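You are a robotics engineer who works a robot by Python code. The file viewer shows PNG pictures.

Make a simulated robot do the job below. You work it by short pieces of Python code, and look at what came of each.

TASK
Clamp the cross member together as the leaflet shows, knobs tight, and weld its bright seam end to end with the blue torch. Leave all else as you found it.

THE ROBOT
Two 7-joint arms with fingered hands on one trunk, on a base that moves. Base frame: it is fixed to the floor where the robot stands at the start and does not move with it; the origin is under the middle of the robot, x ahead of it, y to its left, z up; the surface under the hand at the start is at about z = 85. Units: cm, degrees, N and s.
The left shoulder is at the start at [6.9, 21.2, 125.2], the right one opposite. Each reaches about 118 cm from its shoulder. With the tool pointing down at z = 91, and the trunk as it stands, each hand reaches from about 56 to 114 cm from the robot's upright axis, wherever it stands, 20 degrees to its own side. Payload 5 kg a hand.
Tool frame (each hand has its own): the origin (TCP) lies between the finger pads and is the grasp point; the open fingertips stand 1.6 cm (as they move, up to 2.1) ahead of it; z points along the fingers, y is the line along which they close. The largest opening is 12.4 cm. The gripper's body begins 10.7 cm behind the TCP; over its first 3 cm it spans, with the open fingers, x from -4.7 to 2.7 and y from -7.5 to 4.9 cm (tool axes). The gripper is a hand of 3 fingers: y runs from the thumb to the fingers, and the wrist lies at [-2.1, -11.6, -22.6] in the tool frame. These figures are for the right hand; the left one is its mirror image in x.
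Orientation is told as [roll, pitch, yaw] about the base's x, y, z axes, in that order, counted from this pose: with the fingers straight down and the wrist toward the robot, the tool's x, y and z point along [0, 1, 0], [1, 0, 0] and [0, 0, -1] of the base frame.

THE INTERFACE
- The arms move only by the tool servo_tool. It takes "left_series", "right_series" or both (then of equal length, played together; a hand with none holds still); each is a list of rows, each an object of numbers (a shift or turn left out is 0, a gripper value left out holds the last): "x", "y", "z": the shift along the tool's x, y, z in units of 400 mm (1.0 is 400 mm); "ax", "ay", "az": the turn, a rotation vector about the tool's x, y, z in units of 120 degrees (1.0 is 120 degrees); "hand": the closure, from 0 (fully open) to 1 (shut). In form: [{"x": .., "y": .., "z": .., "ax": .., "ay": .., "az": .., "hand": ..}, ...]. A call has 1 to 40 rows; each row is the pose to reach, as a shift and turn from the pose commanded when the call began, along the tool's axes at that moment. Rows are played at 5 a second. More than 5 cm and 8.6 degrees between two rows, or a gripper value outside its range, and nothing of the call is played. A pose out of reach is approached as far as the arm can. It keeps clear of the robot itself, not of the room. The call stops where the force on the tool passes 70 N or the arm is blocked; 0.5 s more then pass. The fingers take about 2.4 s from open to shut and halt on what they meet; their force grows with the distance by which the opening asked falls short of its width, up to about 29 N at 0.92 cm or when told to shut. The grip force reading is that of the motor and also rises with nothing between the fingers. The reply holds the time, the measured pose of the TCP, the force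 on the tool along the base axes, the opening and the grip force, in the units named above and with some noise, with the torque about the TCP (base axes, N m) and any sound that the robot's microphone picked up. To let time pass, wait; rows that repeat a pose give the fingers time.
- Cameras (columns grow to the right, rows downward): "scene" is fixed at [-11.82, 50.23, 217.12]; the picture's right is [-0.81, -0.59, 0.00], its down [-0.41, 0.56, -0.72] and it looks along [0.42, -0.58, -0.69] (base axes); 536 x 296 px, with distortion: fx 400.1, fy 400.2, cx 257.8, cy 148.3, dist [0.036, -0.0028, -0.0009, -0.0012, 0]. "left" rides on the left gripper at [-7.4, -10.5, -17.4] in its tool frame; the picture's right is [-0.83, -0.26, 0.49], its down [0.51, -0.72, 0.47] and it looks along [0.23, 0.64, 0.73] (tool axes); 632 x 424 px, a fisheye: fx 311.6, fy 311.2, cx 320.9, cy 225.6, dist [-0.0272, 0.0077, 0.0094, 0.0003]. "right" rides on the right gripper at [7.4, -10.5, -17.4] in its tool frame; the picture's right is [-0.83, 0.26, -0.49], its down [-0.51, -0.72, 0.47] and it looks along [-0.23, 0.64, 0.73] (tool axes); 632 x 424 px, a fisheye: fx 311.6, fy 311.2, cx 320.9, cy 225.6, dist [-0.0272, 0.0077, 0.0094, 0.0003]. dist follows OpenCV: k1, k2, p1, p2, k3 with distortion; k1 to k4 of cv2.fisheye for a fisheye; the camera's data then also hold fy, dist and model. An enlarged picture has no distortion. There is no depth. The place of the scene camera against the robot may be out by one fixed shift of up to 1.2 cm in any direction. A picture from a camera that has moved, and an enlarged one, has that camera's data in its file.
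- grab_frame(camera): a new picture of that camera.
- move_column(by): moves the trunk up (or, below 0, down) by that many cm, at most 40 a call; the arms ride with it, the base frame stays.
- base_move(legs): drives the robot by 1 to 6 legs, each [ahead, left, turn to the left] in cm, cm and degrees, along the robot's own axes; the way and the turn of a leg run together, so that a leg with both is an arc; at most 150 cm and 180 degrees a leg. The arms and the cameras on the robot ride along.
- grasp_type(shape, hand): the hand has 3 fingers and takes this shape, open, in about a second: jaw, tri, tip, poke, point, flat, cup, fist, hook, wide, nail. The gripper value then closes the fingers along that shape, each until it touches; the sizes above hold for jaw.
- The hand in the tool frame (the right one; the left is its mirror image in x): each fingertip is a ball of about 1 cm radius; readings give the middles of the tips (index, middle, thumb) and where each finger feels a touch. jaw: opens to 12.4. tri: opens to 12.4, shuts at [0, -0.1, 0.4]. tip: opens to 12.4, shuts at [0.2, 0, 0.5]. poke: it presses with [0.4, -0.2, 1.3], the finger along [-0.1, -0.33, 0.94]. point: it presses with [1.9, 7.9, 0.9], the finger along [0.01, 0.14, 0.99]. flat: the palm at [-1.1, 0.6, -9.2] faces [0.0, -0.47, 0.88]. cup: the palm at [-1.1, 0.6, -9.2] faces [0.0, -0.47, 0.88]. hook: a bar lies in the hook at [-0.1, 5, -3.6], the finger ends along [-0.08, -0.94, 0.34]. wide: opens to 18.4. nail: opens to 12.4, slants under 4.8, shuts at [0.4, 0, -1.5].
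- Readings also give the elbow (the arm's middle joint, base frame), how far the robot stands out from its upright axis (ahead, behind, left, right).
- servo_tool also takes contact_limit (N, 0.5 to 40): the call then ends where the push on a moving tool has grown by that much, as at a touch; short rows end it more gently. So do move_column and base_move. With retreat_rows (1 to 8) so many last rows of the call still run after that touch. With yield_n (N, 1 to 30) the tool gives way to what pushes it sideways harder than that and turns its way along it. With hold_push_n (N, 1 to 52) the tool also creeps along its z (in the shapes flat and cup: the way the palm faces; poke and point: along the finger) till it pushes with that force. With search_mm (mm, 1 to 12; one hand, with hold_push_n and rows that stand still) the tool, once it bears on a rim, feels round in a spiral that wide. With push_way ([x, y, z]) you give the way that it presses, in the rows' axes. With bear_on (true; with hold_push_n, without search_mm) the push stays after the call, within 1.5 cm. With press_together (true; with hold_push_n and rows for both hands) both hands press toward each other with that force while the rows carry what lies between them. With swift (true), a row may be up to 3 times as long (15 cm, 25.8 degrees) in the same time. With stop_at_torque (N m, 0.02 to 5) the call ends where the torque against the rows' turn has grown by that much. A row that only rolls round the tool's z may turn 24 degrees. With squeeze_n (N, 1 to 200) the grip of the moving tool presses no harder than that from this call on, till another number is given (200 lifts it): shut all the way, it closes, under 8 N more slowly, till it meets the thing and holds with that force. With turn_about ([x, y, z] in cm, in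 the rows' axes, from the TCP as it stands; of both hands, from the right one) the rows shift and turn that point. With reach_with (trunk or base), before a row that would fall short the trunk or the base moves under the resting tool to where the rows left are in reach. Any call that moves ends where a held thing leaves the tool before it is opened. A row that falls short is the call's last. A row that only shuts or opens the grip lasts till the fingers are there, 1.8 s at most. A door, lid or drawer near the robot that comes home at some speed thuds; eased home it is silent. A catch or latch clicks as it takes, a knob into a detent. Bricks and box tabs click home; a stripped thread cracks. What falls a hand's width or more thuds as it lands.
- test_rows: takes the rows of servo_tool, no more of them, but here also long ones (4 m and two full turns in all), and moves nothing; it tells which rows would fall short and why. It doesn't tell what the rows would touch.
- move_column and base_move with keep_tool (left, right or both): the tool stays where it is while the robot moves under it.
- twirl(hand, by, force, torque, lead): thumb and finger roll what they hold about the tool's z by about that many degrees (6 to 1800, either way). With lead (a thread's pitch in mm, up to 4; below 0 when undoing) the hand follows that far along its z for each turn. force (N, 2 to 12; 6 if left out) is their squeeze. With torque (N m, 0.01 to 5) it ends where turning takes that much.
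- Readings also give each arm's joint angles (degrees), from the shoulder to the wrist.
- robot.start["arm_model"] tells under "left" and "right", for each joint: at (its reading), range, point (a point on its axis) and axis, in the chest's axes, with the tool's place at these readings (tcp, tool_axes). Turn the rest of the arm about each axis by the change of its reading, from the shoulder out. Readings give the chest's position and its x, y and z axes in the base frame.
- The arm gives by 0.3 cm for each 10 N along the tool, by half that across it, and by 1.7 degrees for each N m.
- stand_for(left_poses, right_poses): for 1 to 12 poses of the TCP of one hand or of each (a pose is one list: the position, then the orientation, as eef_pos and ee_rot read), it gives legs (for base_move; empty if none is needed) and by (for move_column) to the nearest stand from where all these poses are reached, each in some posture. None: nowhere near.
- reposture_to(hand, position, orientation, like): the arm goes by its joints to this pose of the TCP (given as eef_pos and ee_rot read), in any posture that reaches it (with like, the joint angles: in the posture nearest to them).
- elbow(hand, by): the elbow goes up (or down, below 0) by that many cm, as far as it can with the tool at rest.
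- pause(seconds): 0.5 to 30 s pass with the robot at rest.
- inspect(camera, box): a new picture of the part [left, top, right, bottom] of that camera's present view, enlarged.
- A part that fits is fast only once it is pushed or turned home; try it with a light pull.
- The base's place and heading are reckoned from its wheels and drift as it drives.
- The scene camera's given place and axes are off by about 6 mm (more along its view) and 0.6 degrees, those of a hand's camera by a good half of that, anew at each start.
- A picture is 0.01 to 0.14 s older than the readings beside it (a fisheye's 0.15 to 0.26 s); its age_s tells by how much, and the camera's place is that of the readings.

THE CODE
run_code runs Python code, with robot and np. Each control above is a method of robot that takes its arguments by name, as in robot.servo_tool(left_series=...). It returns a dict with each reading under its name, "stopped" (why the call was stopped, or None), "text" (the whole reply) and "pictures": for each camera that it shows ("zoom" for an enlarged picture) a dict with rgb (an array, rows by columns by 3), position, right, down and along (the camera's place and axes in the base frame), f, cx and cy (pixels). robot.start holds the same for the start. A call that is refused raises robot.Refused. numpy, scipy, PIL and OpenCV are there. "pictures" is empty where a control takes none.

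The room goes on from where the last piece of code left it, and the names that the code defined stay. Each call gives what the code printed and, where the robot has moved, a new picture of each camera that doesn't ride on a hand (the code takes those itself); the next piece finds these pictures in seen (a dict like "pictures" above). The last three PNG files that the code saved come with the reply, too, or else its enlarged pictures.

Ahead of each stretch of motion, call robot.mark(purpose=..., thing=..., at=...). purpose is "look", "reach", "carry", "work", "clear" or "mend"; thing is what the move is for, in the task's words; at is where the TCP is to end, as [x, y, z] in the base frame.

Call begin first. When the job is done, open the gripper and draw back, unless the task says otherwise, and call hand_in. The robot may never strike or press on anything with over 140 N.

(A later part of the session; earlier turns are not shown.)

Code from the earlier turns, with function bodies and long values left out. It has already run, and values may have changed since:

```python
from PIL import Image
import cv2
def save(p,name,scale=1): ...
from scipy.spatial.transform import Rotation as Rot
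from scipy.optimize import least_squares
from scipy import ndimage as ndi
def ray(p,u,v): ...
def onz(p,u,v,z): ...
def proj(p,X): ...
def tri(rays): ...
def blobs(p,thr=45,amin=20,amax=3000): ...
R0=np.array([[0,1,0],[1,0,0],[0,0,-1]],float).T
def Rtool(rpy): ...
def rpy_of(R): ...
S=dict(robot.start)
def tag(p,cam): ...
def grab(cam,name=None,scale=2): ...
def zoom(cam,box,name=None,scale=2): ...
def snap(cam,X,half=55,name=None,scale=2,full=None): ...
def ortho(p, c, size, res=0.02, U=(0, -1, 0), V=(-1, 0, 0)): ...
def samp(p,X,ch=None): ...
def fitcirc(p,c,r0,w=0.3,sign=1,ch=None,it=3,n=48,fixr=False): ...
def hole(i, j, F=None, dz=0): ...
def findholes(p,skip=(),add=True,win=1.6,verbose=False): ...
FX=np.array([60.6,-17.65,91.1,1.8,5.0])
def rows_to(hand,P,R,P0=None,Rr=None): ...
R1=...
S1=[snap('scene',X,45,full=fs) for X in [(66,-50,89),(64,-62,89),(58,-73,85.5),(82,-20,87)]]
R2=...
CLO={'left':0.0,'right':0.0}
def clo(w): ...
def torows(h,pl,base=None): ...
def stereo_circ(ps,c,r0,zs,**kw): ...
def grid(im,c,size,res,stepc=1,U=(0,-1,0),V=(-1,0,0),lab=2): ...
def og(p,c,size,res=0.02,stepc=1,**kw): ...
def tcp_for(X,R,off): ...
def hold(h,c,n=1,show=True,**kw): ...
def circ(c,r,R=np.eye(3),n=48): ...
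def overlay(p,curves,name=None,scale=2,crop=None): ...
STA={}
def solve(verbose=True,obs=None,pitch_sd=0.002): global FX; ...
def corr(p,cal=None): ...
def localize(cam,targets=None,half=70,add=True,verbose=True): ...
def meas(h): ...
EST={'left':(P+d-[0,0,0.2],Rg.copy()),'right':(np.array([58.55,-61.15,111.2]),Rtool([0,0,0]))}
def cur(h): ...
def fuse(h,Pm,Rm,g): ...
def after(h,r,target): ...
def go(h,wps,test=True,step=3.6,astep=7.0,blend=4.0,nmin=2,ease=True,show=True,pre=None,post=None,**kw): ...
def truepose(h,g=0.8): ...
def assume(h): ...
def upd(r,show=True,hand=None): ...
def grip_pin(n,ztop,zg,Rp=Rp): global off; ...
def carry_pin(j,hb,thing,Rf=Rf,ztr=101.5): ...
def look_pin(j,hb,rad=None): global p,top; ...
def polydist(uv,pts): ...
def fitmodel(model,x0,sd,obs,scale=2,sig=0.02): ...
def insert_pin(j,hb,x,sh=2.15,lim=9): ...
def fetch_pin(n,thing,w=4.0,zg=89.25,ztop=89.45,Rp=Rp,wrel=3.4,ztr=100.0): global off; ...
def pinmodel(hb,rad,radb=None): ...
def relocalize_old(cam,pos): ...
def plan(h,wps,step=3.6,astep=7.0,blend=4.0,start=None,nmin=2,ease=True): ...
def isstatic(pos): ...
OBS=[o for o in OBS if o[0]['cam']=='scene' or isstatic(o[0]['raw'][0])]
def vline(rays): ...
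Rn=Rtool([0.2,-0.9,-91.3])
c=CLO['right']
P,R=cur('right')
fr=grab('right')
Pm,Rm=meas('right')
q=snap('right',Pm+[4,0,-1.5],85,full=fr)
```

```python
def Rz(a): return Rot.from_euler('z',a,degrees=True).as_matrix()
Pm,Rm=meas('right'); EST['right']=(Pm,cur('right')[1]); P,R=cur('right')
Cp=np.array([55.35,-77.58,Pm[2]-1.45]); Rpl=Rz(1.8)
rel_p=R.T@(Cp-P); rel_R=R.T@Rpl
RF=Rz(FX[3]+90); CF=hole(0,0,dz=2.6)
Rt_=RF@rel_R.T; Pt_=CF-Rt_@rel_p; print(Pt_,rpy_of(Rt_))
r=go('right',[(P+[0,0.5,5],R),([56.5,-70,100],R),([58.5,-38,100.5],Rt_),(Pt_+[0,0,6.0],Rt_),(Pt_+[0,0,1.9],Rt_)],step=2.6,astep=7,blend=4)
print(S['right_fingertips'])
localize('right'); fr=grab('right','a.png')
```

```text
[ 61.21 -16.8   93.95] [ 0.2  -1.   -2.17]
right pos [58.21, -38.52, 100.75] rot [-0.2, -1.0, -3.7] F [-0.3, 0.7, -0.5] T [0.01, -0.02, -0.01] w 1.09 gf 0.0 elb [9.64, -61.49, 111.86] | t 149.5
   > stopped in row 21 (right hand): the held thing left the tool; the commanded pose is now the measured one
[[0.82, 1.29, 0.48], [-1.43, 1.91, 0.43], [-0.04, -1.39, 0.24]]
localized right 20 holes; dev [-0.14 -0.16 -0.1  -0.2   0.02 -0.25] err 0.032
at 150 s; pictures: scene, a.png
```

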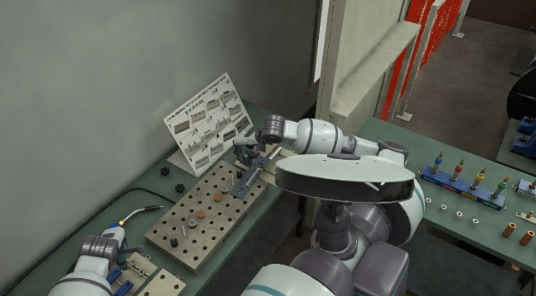

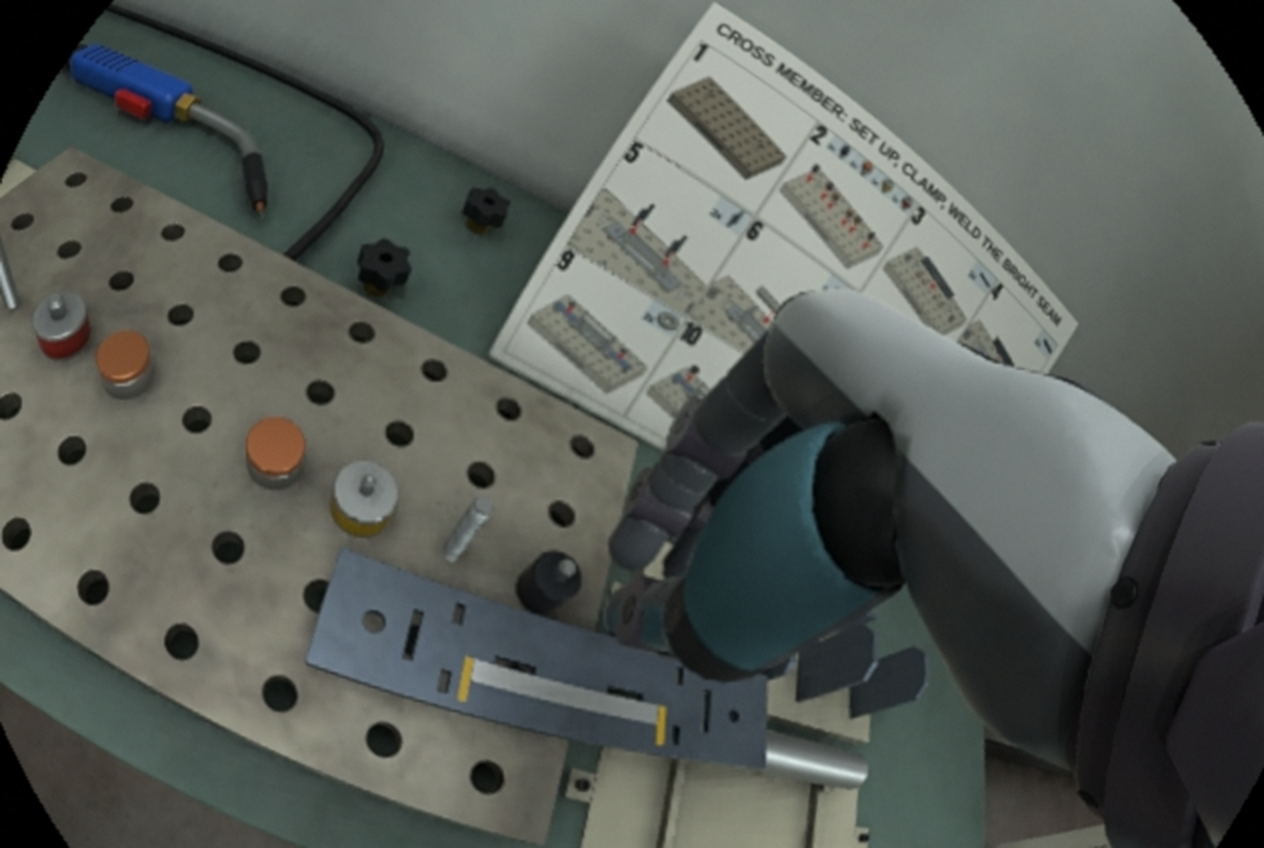

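```python
OBS=[o for o in OBS if o[0]['cam']=='scene' or isstatic(o[0]['raw'][0])]
r=upd(robot.pause(seconds=0.5),hand='right'); EST['right']=meas('right')
localize('right',add=False); fr=grab('right','a.png')
q=snap('right',(58,-42,90.5),130,full=fr)
Image.fromarray(og(q,[60,-42,90.5],(34,24),0.03)).save('c.png')
ps=snap('scene',(61,-46,89),50,'b.png',2.5)
```

```text
right pos [58.55, -38.51, 100.79] rot [-0.4, -1.1, -3.9] F [0.65, -0.02, -0.33] T [0.0, 0.02, -0.01] w 0.0 gf 28.8 elb [9.64, -61.49, 111.86] | t 150.3
localized right 20 holes; dev [ 0.   -0.04  0.01 -0.14  0.08 -0.07] err 0.002
at 150 s; pictures: scene, a.png, c.png, b.png
```

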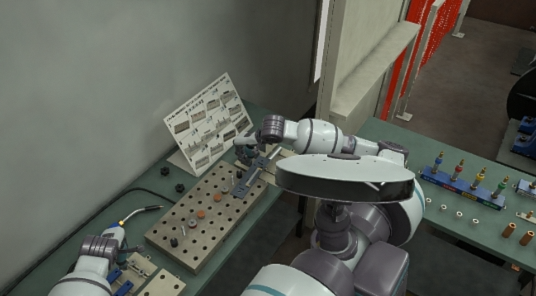

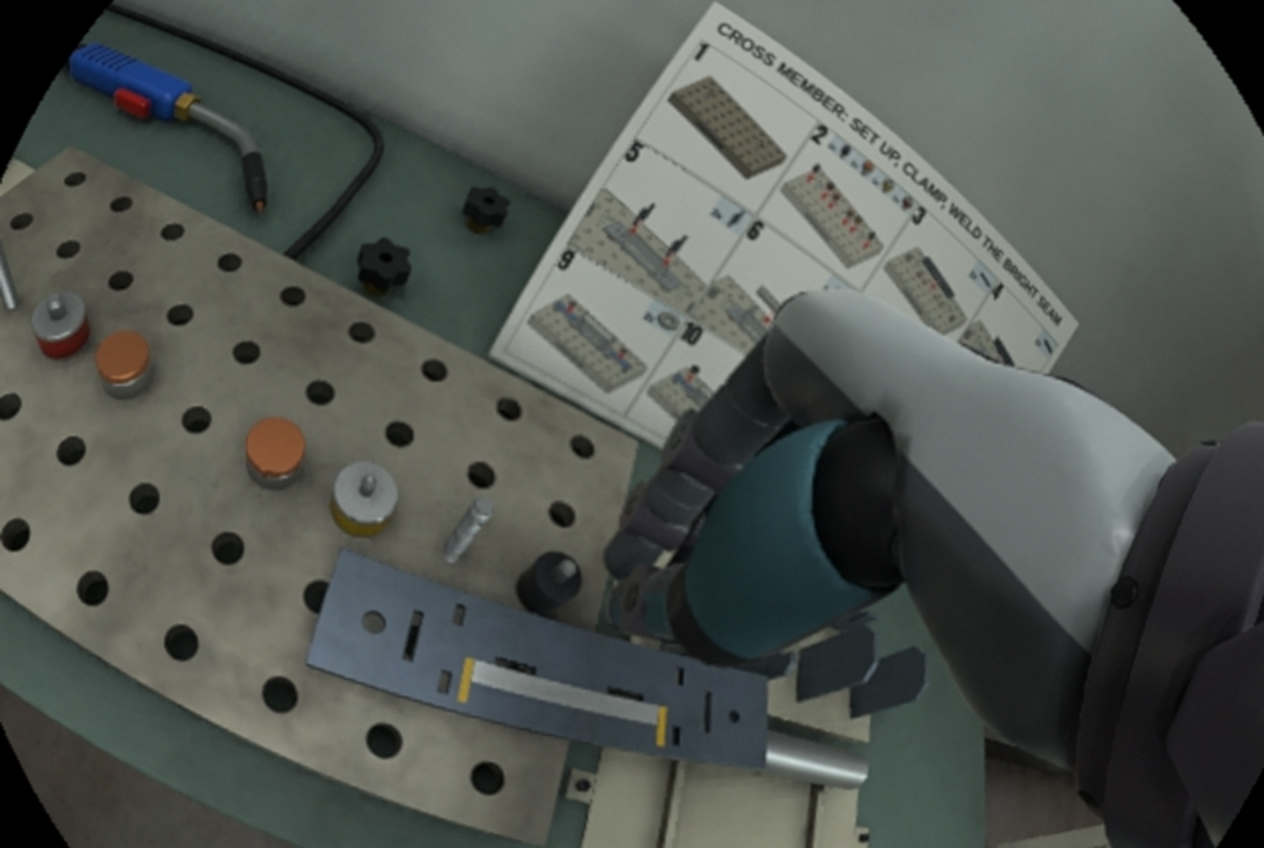

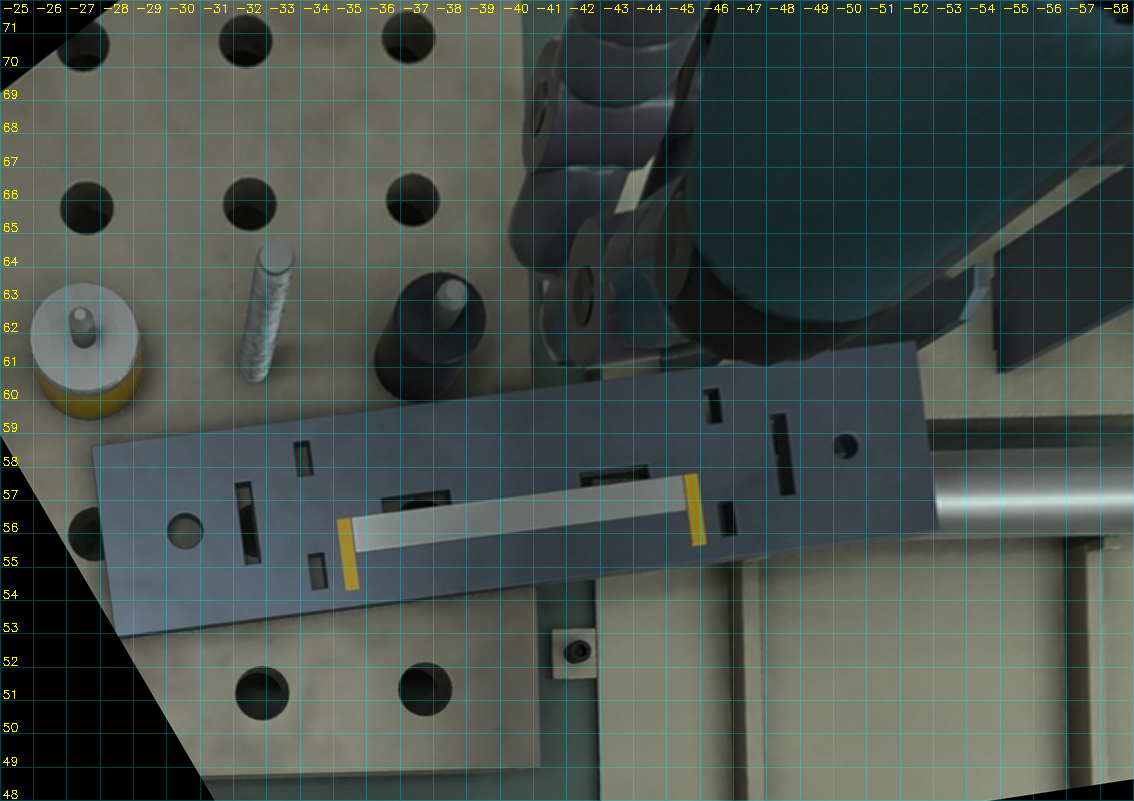

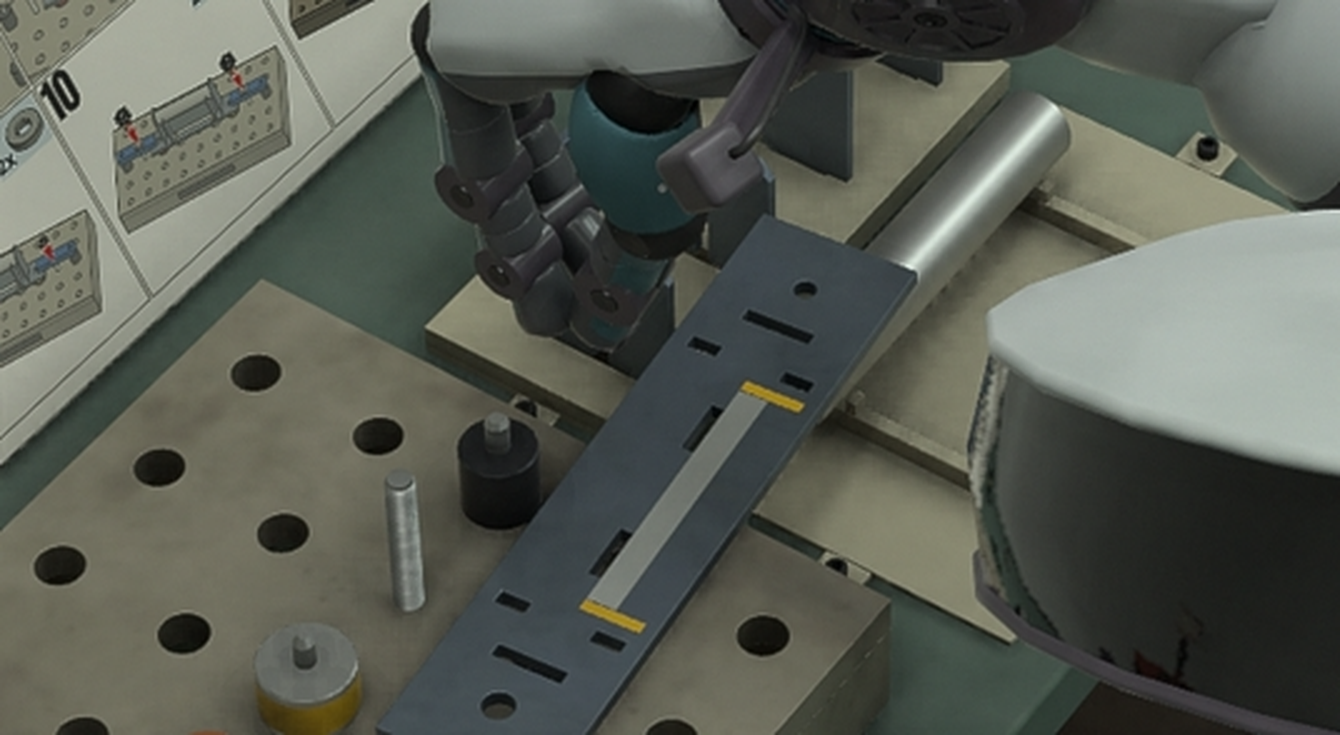

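```python
print([ (q['raw'][0],('right',tuple(q['raw'][0])) in STA) for q in (R1[0],R2[0])])
save(R1[0],'a.png',2); save(S1[0],'b.png',2.5); save(R1[1],'c.png',2)
```

```text
[(array([ 47.9 , -53.75, 118.59]), True), (array([ 48.07, -53.69, 128.39]), False)]
at 150 s; pictures: a.png, b.png, c.png
```

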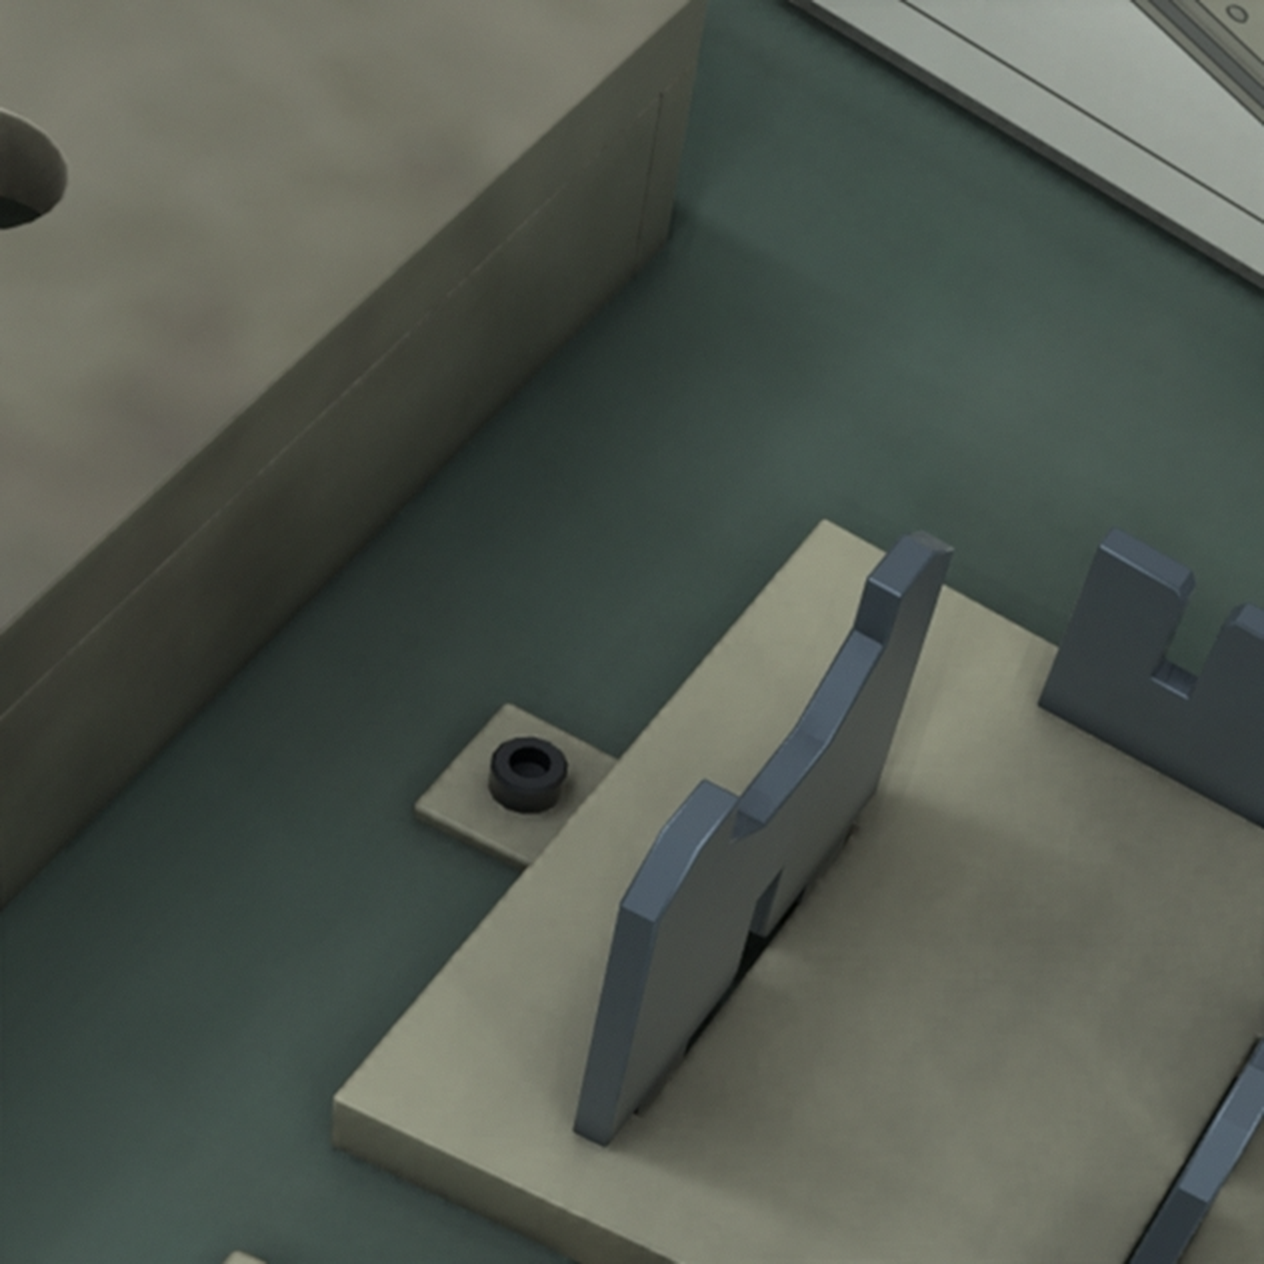

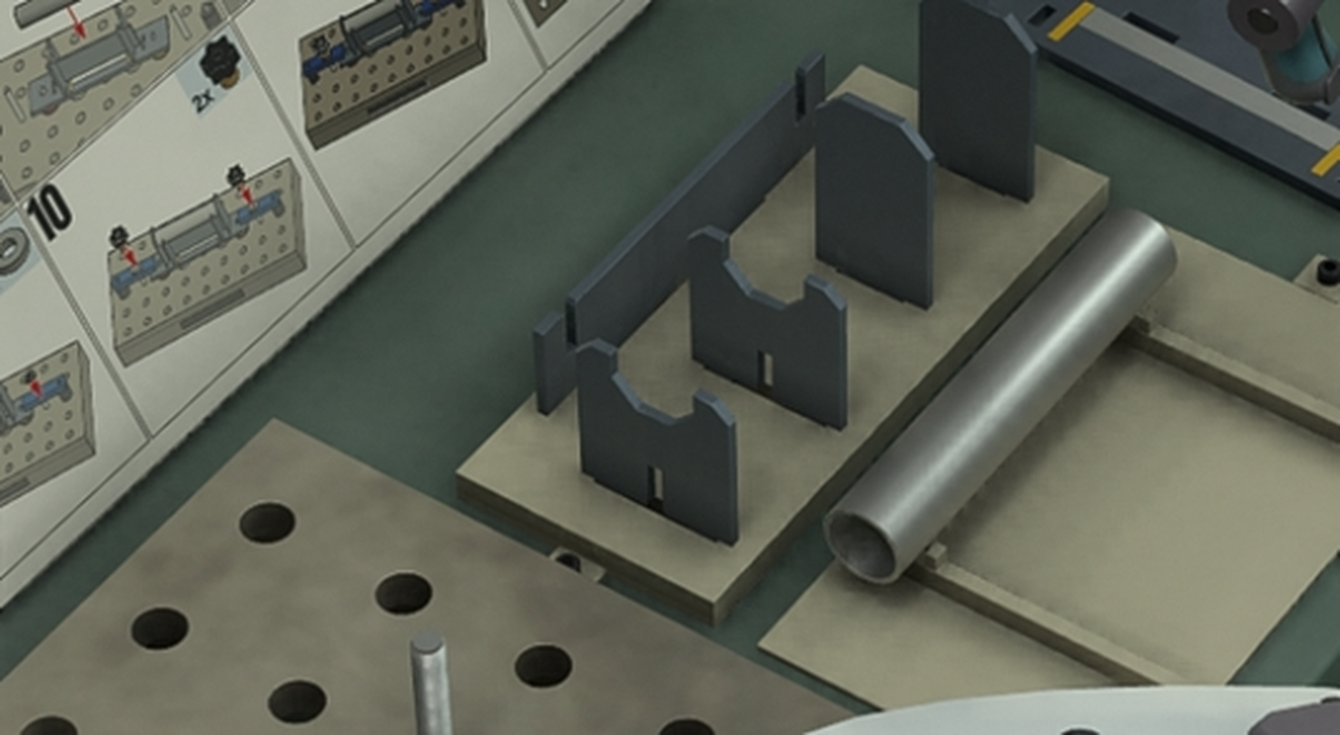

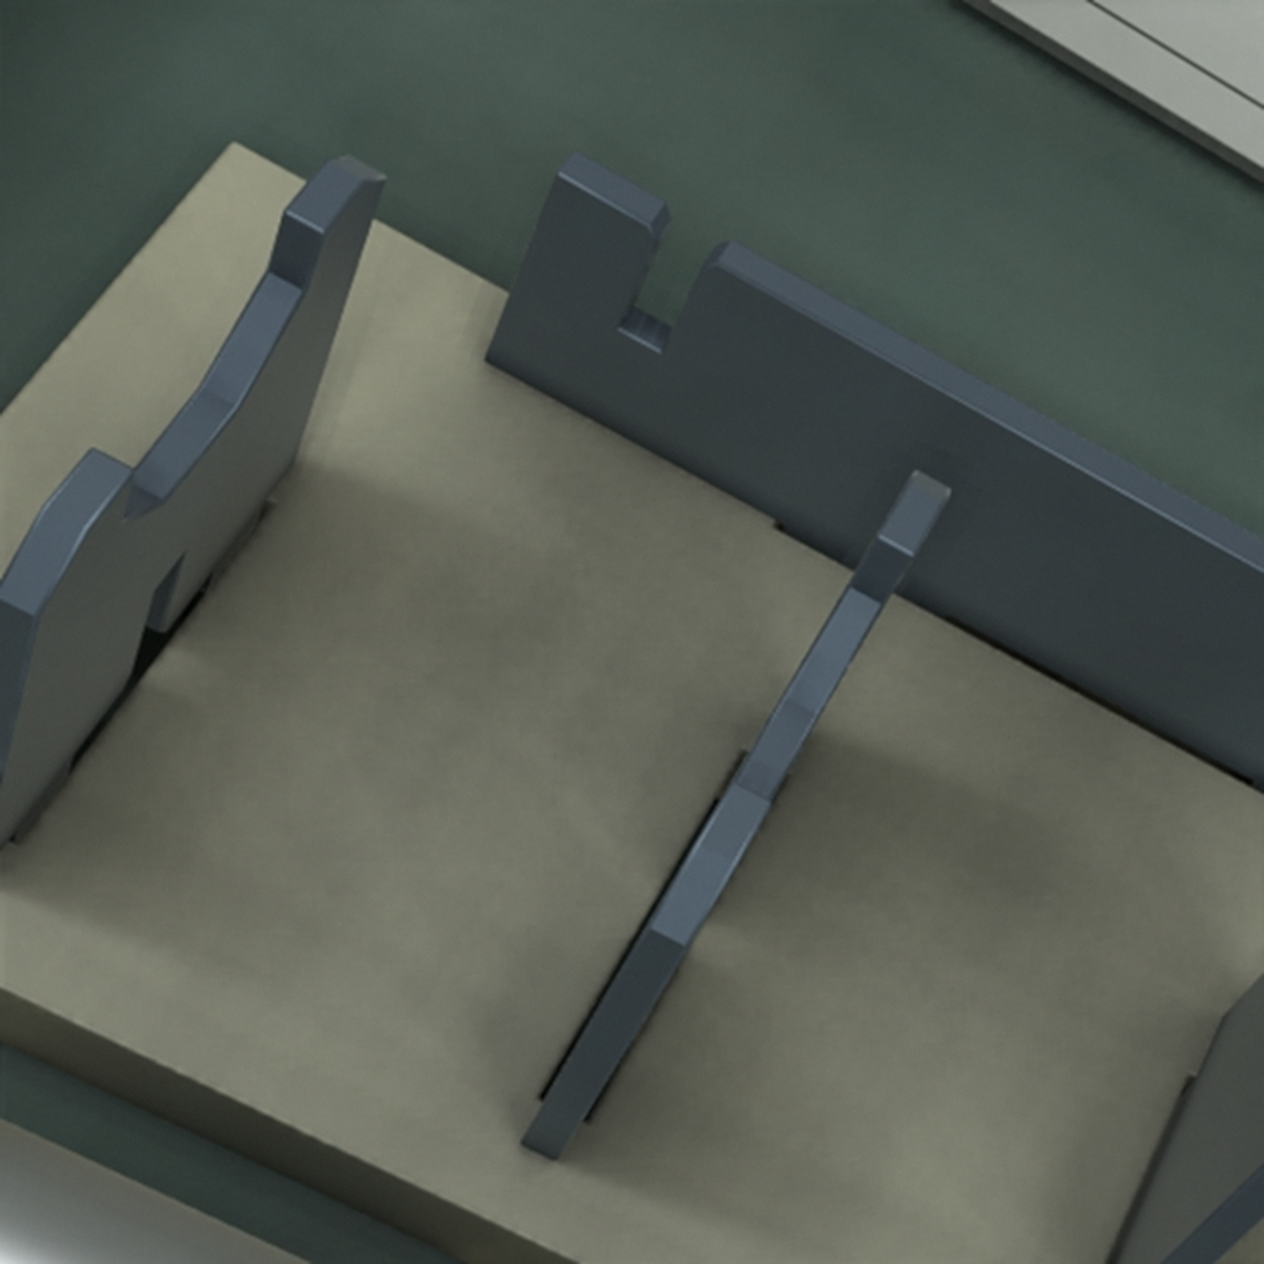

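```python
def T2(*obs):
    rs=[]
    for p,u,v in obs:
        s=2.5 if p['cam']=='scene' else 2
        rs.append(ray(corr(p),(u+0.5)/s-0.5,(v+0.5)/s-0.5))
    X,e=tri(rs); return X.round(2),np.round(max(e),2)
print('rack corner front-left top',T2((R1[0],336,1102),(S1[0],717,600)))
print('rack corner back-left top',T2((R1[0],824,520),(S1[0],456,472)))
print('s1 front bottom left',T2((R1[0],574,1131),(S1[0],733,546)))
print('s1 front shoulder left',T2((R1[0],622,905),(S1[0],730,422)))
print('s1 front horn inner left',T2((R1[0],704,780),(S1[0],695,398)))
print('s1 back horn inner left',T2((R1[0],868,578),(S1[0],611,354)))
print('s2 front bottom left',T2((R1[1],521,1143),(S1[0],841,431)))
print('s2 back horn inner left',T2((R1[1],877,537),(S1[0],722,241)))
print('web left top front',T2((R1[1],558,175),(S1[0],542,334)))
print('web left bottom front',T2((R1[1],485,359),(S1[0],545,414)))
print('tube', T2((R1[0],237,1251),(S1[0],757,645)))
save(R1[2],'a.png',2); save(R1[3],'b.png',2); save(S1[1],'c.png',2.5)
```

```text
rack corner front-left top (array([ 60.95, -45.28,  86.15]), np.float64(0.01))
rack corner back-left top (array([ 70.57, -44.98,  86.06]), np.float64(0.01))
s1 front bottom left (array([ 61.85, -47.31,  86.16]), np.float64(0.01))
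s1 front shoulder left (array([ 61.83, -47.34,  91.44]), np.float64(0.03))
s1 front horn inner left (array([ 63.12, -47.26,  91.83]), np.float64(0.05))
s1 back horn inner left (array([ 66.13, -47.2 ,  91.92]), np.float64(0.01))
s2 front bottom left (array([ 62.01, -53.1 ,  86.11]), np.float64(0.01))
s2 back horn inner left (array([ 66.31, -53.  ,  91.86]), np.float64(0.0))
web left top front (array([ 69.74, -48.42,  89.64]), np.float64(0.01))
web left bottom front (array([ 69.75, -48.4 ,  86.14]), np.float64(0.04))
tube (array([ 59.48, -45.26,  85.11]), np.float64(0.01))
at 150 s; pictures: a.png, b.png, c.png
```

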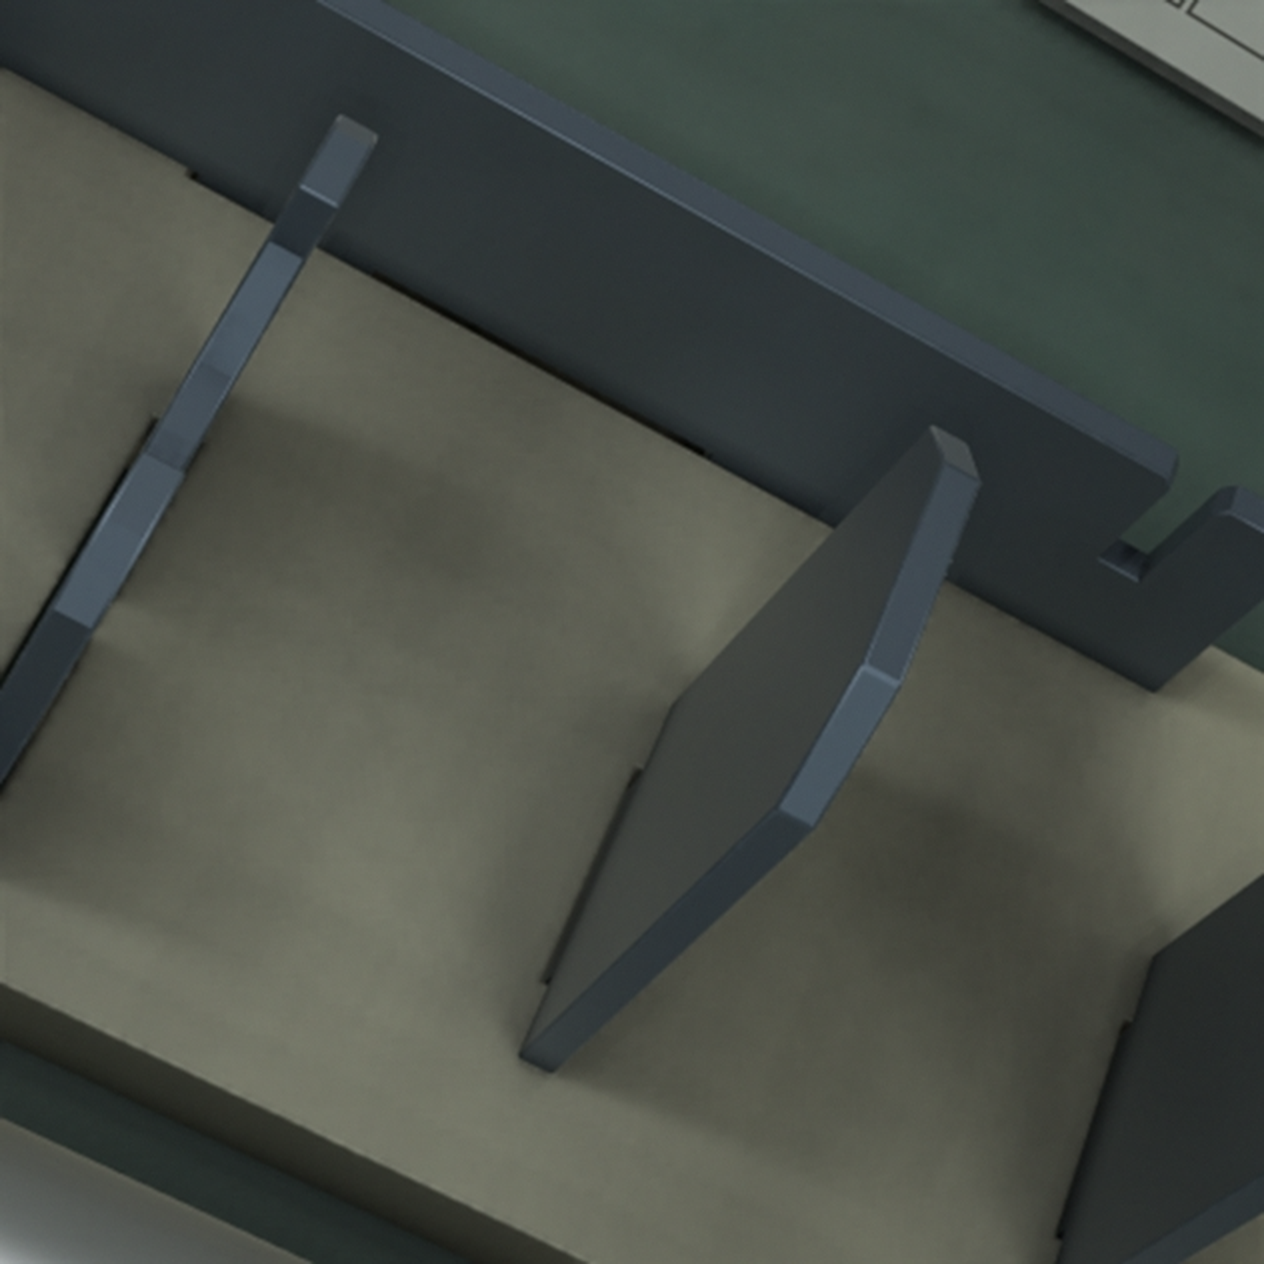

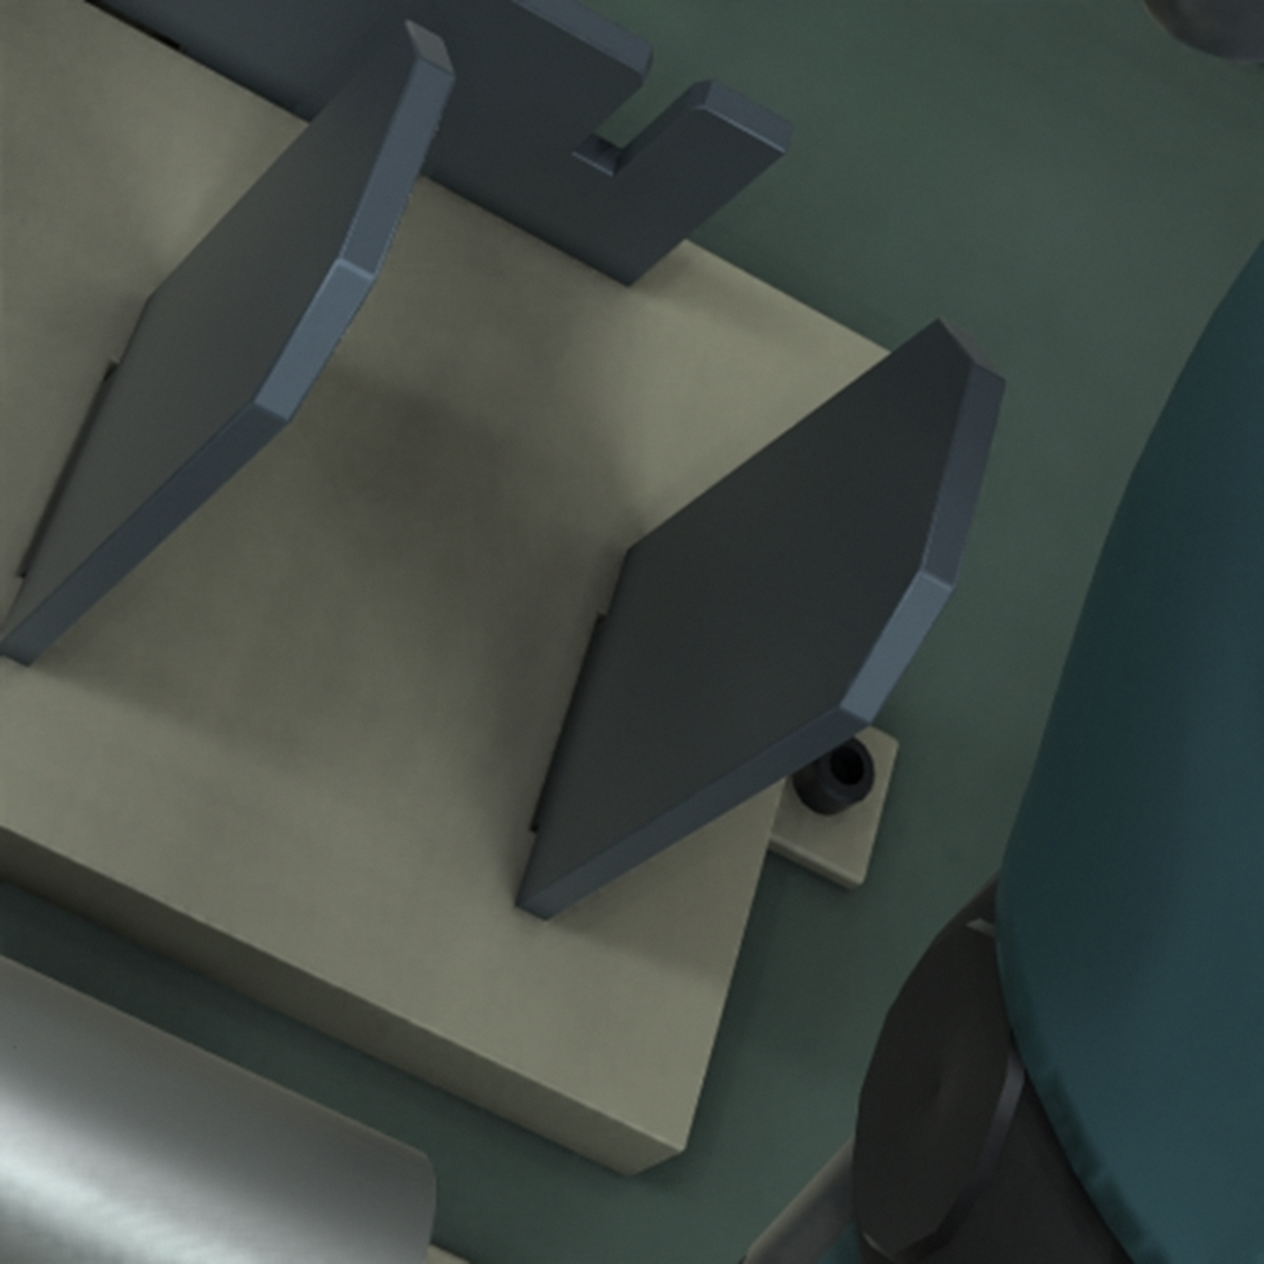

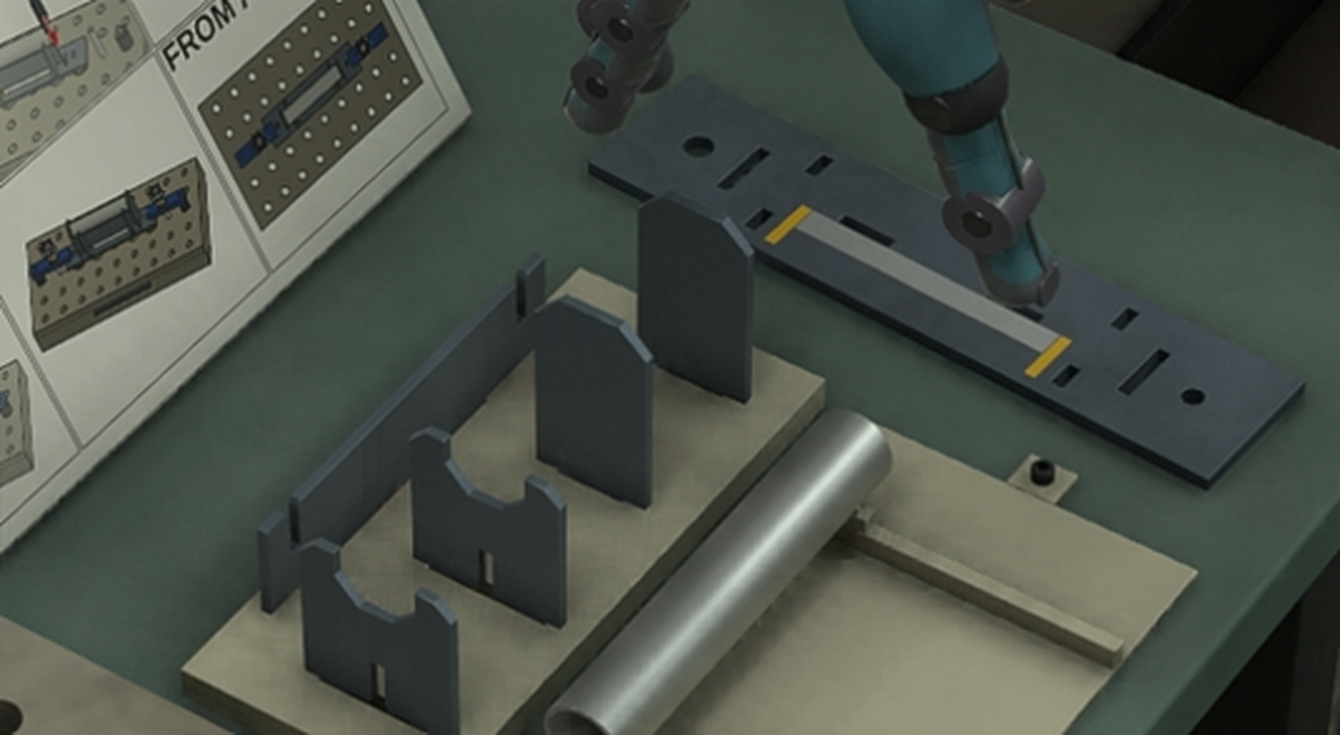

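```python
def Rx(a): return Rot.from_euler('x',a,degrees=True).as_matrix()
def Ry(a): return Rot.from_euler('y',a,degrees=True).as_matrix()
EST['right']=truepose('right'); P,R=cur('right')
Cp=np.array([57.335,-40.46,90.5]); Rpl=Rz(97.27); u=Rpl[:,0]
Rg2=Rz(7.27)@Rx(-11)@R0
idx=Rg2@np.array([0.85,3.7,0.5])
t=(-42.15-idx[1]-Cp[1])/u[1]; G=Cp+t*u+Rg2@np.array([0,0.08,0]); G[2]=89.85-idx[2]; print(t,G)
robot.mark(purpose='mend',thing='base plate',at=G.tolist())
r=go('right',[(G+[0,0,7],Rg2,clo(6.7)),(G+[0,0,2.6],Rg2)],step=2.5,blend=2)
localize('right',add=False); Pt,Rt=truepose('right'); print('true-est',Pt-cur('right')[0],rpy_of(Rt),rpy_of(Rg2))
q=snap('right',(58,-38,90.5),95)
Image.fromarray(og(q,[58,-38,90.5],(20,14),0.02)).save('c.png')
```

```text
-2.9146868554267855 [ 57.78 -43.34  90.5 ]
right pos [57.65, -43.37, 92.96] rot [-10.9, 0.2, 7.5] F [0.8, 0.3, 0.3] T [0.02, 0.01, -0.02] w 6.5 gf 0.0 elb [6.65, -62.88, 113.22] | t 153.0
localized right 17 holes; dev [-0.02 -0.09 -0.14 -0.08 -0.05 -0.09] err 0.002
true-est [-0.15 -0.01  0.07] [-10.95   0.13   7.6 ] [-11.     0.     7.27]
at 153 s; pictures: scene, c.png
```

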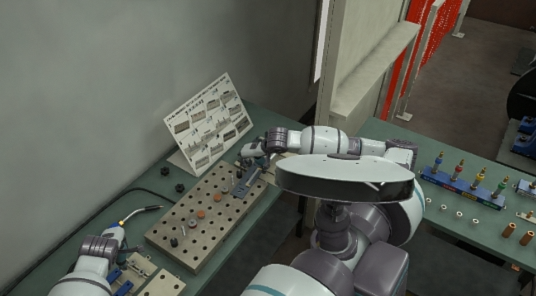

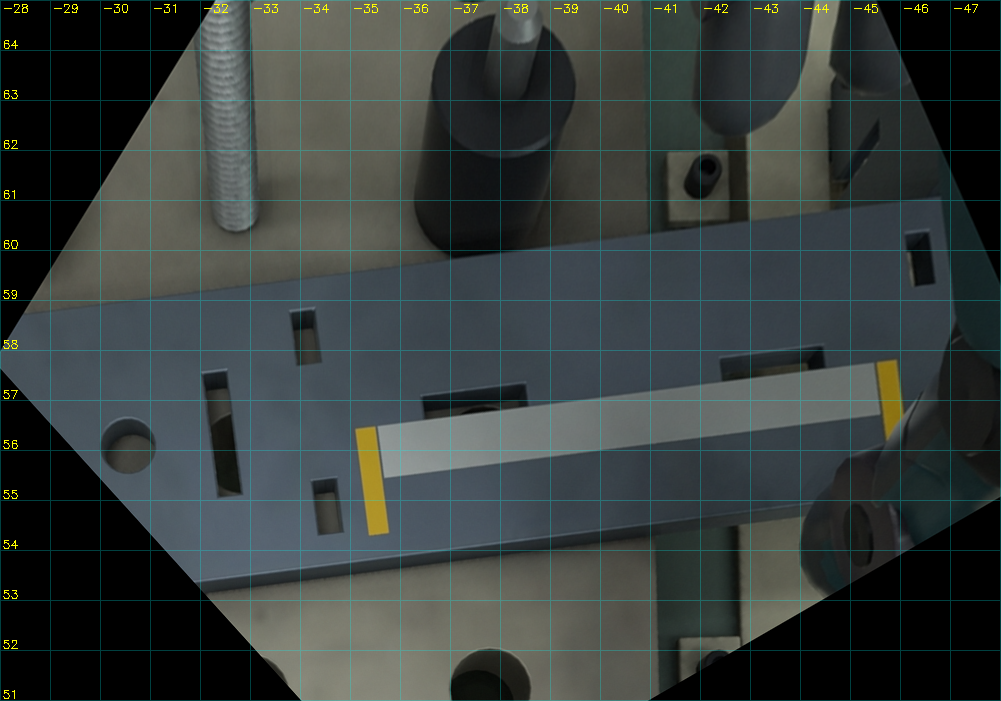

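```python
EST['right']=(Pt,Rt)
r=go('right',[(G,Rg2)],step=0.8,ease=1,contact_limit=4)
if not r['stopped']:
    r=hold('right',1.0,n=4); print(S['right_fingertips'])
```

```text
right pos [57.79, -43.38, 90.44] rot [-10.9, 0.0, 6.7] F [-0.5, -2.1, 0.9] T [-0.03, -0.05, -0.05] w 6.65 gf 0.0 elb [6.31, -62.0, 111.52] | t 154.8
   > right_touch: [[1.73, 4.52, 0.01], -, -]
right pos [57.83, -43.36, 90.33] rot [-11.1, 0.4, 6.8] F [0.35, -0.95, 0.16] T [-0.08, 0.07, -0.03] w 4.81 gf 28.8 elb [6.24, -62.51, 111.95] | t 156.6
   > right_touch: [[0.84, 2.72, 0.1], [-1.6, 2.66, 0.54], [-0.04, -3.08, 0.28]]
[[0.81, 3.18, 0.43], [-1.56, 3.37, 0.37], [-0.01, -3.97, 0.26]]
at 157 s; pictures: scene
```

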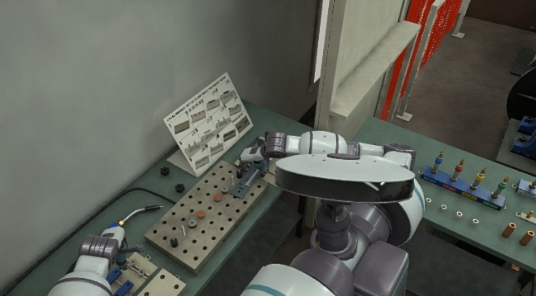

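```python
P,R=cur('right')
robot.mark(purpose='carry',thing='base plate',at=[61,-20.6,92.6])
r=go('right',[(P+[-0.3,-0.1,2.4],R)],step=0.6); print(S['right_fingertips'])
def platemodel(x,Rb=np.eye(3)):
    R=Rot.from_rotvec(np.radians(x[3:6])).as_matrix()@Rb; c=np.array(x[:3]); W=lambda pts:c+np.array(pts,float)@R.T
    def rect(u,v,du,dv): return W([(u-du,v-dv,0),(u+du,v-dv,0),(u+du,v+dv,0),(u-du,v+dv,0),(u-du,v-dv,0)])
    m=dict(big=circ(W([(10,0,0)])[0],0.535,R),small=circ(W([(-10,0,0)])[0],0.385,R),outline=rect(0,0,12.45,2.86),seam=rect(0,0.76,5.03,0.52))
    for s,n in ((1,'p'),(-1,'m')):
        m['end'+n]=rect(s*8.1,0,0.25,1.24); m['web'+n]=rect(s*3.0,0,1.04,0.24); m['y'+n]=rect(s*5.27,1.3,0.2,1.06)
        m['sadF'+n]=rect(s*6.2,1.7,0.25,0.535); m['sadB'+n]=rect(s*6.2,-1.7,0.25,0.535)
    return m
def dens(c,ds=0.12):
    L=np.r_[0,np.cumsum(np.linalg.norm(np.diff(c,axis=0),axis=1))]; n=max(4,int(L[-1]/ds)); return L,(np.arange(n)+0.5)/n
def along(c,f):
    L=np.r_[0,np.cumsum(np.linalg.norm(np.diff(c,axis=0),axis=1))]; L/=L[-1]
    return np.stack([np.interp(f,L,c[:,k]) for k in range(3)],1)
def autofit(model,x0,sd,pics,names,wins=(0.5,0.3,0.15,0.1),gmin=1.0,verbose=True,ds=0.15):
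    x0=np.array(x0,float); x=x0.copy(); sd=np.array(sd,float); pics=[corr(p) for p in pics]
    ims=[cv2.GaussianBlur(p['rgb'].astype(np.float32),(0,0),0.8) for p in pics]
    m=model(x); F={n:dens(m[n],ds)[1] for n in names}
    for w in wins:
        m=model(x); data=[]
        for p,im in zip(pics,ims):
            for n in names:
                f=F[n]; X=along(m[n],f); a=proj(p,X); b=proj(p,along(m[n],f+1e-4)); t=b-a; t/=np.linalg.norm(t,axis=1)[:,None]+1e-12; N=np.stack([-t[:,1],t[:,0]],1)
                k=np.linalg.norm(X.mean(0)-p['position'])/p['f']; wp=max(w/k,2.5); s=np.arange(-wp,wp+.01,0.5)
                uv=a[:,None]+s[None,:,None]*N[:,None]
                I=np.stack([ndi.map_coordinates(im[...,c],[uv[...,1],uv[...,0]],order=1,cval=np.nan) for c in range(3)],-1)
                g=np.linalg.norm(np.gradient(I,axis=1),axis=2)*2; ok=~np.isnan(g).any(1); g=np.nan_to_num(g)
                j=(g*np.exp(-0.5*(s/wp/1.0)**2)).argmax(1); i=np.arange(len(j)); ok&=(g[i,j]>gmin)&(j>0)&(j<len(s)-1)
                if ok.sum()>2: data.append((p,n,f[ok],uv[i,j][ok],N[ok],k))
        def res(y):
            m=model(y); r=np.concatenate([((proj(p,along(m[n],f))-q)*N).sum(1)*k for p,n,f,q,N,k in data]); res.r=r
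            c=max(w/5,0.02); return np.r_[np.sign(r)*np.sqrt(np.log1p((r/c)**2))*c/0.05,(y-x0)/sd]
        s_=least_squares(res,x,x_scale=sd); x=s_.x; res(x)
    if verbose: print('autofit',x,'inliers %d/%d'%((np.abs(res.r)<0.03).sum(),len(res.r)),'sd',np.sqrt(np.diag(np.linalg.inv(s_.jac.T@s_.jac))))
    return x
localize('right',add=False); fr=grab('right'); Pt,Rt=truepose('right')
q1=snap('right',Cp+u*7+[0,0,2],70,full=fr); q2=snap('right',Cp+[0,0,2],70,full=fr)
x0=[*(Cp+[-0.3,-0.1,2.0]),0,0,0]; pmod=lambda x:platemodel(x,Rpl)
overlay(q1,list(pmod(x0).values()),'a.png')
ps=snap('scene',Cp+[0,0,2],45); overlay(ps,list(pmod(x0).values()),'b.png',2.5)
```

```text
right pos [57.61, -43.41, 93.19] rot [-10.9, 0.3, 6.9] F [0.3, -0.1, 3.9] T [0.03, 0.12, 0.0] w 1.47 gf 28.5 elb [6.49, -62.88, 113.33] | t 158.7
   > right_touch: [[0.74, 0.58, -0.01], [-1.65, 1.03, 0.19], [0.28, -0.23, 0.22]]
[[0.86, 1.1, 0.26], [-1.68, 1.51, 0.42], [0.17, -0.93, -0.09]]
localized right 17 holes; dev [ 0.05  0.04  0.05 -0.2   0.09 -0.08] err 0.003
at 159 s; pictures: scene, a.png, b.png
```

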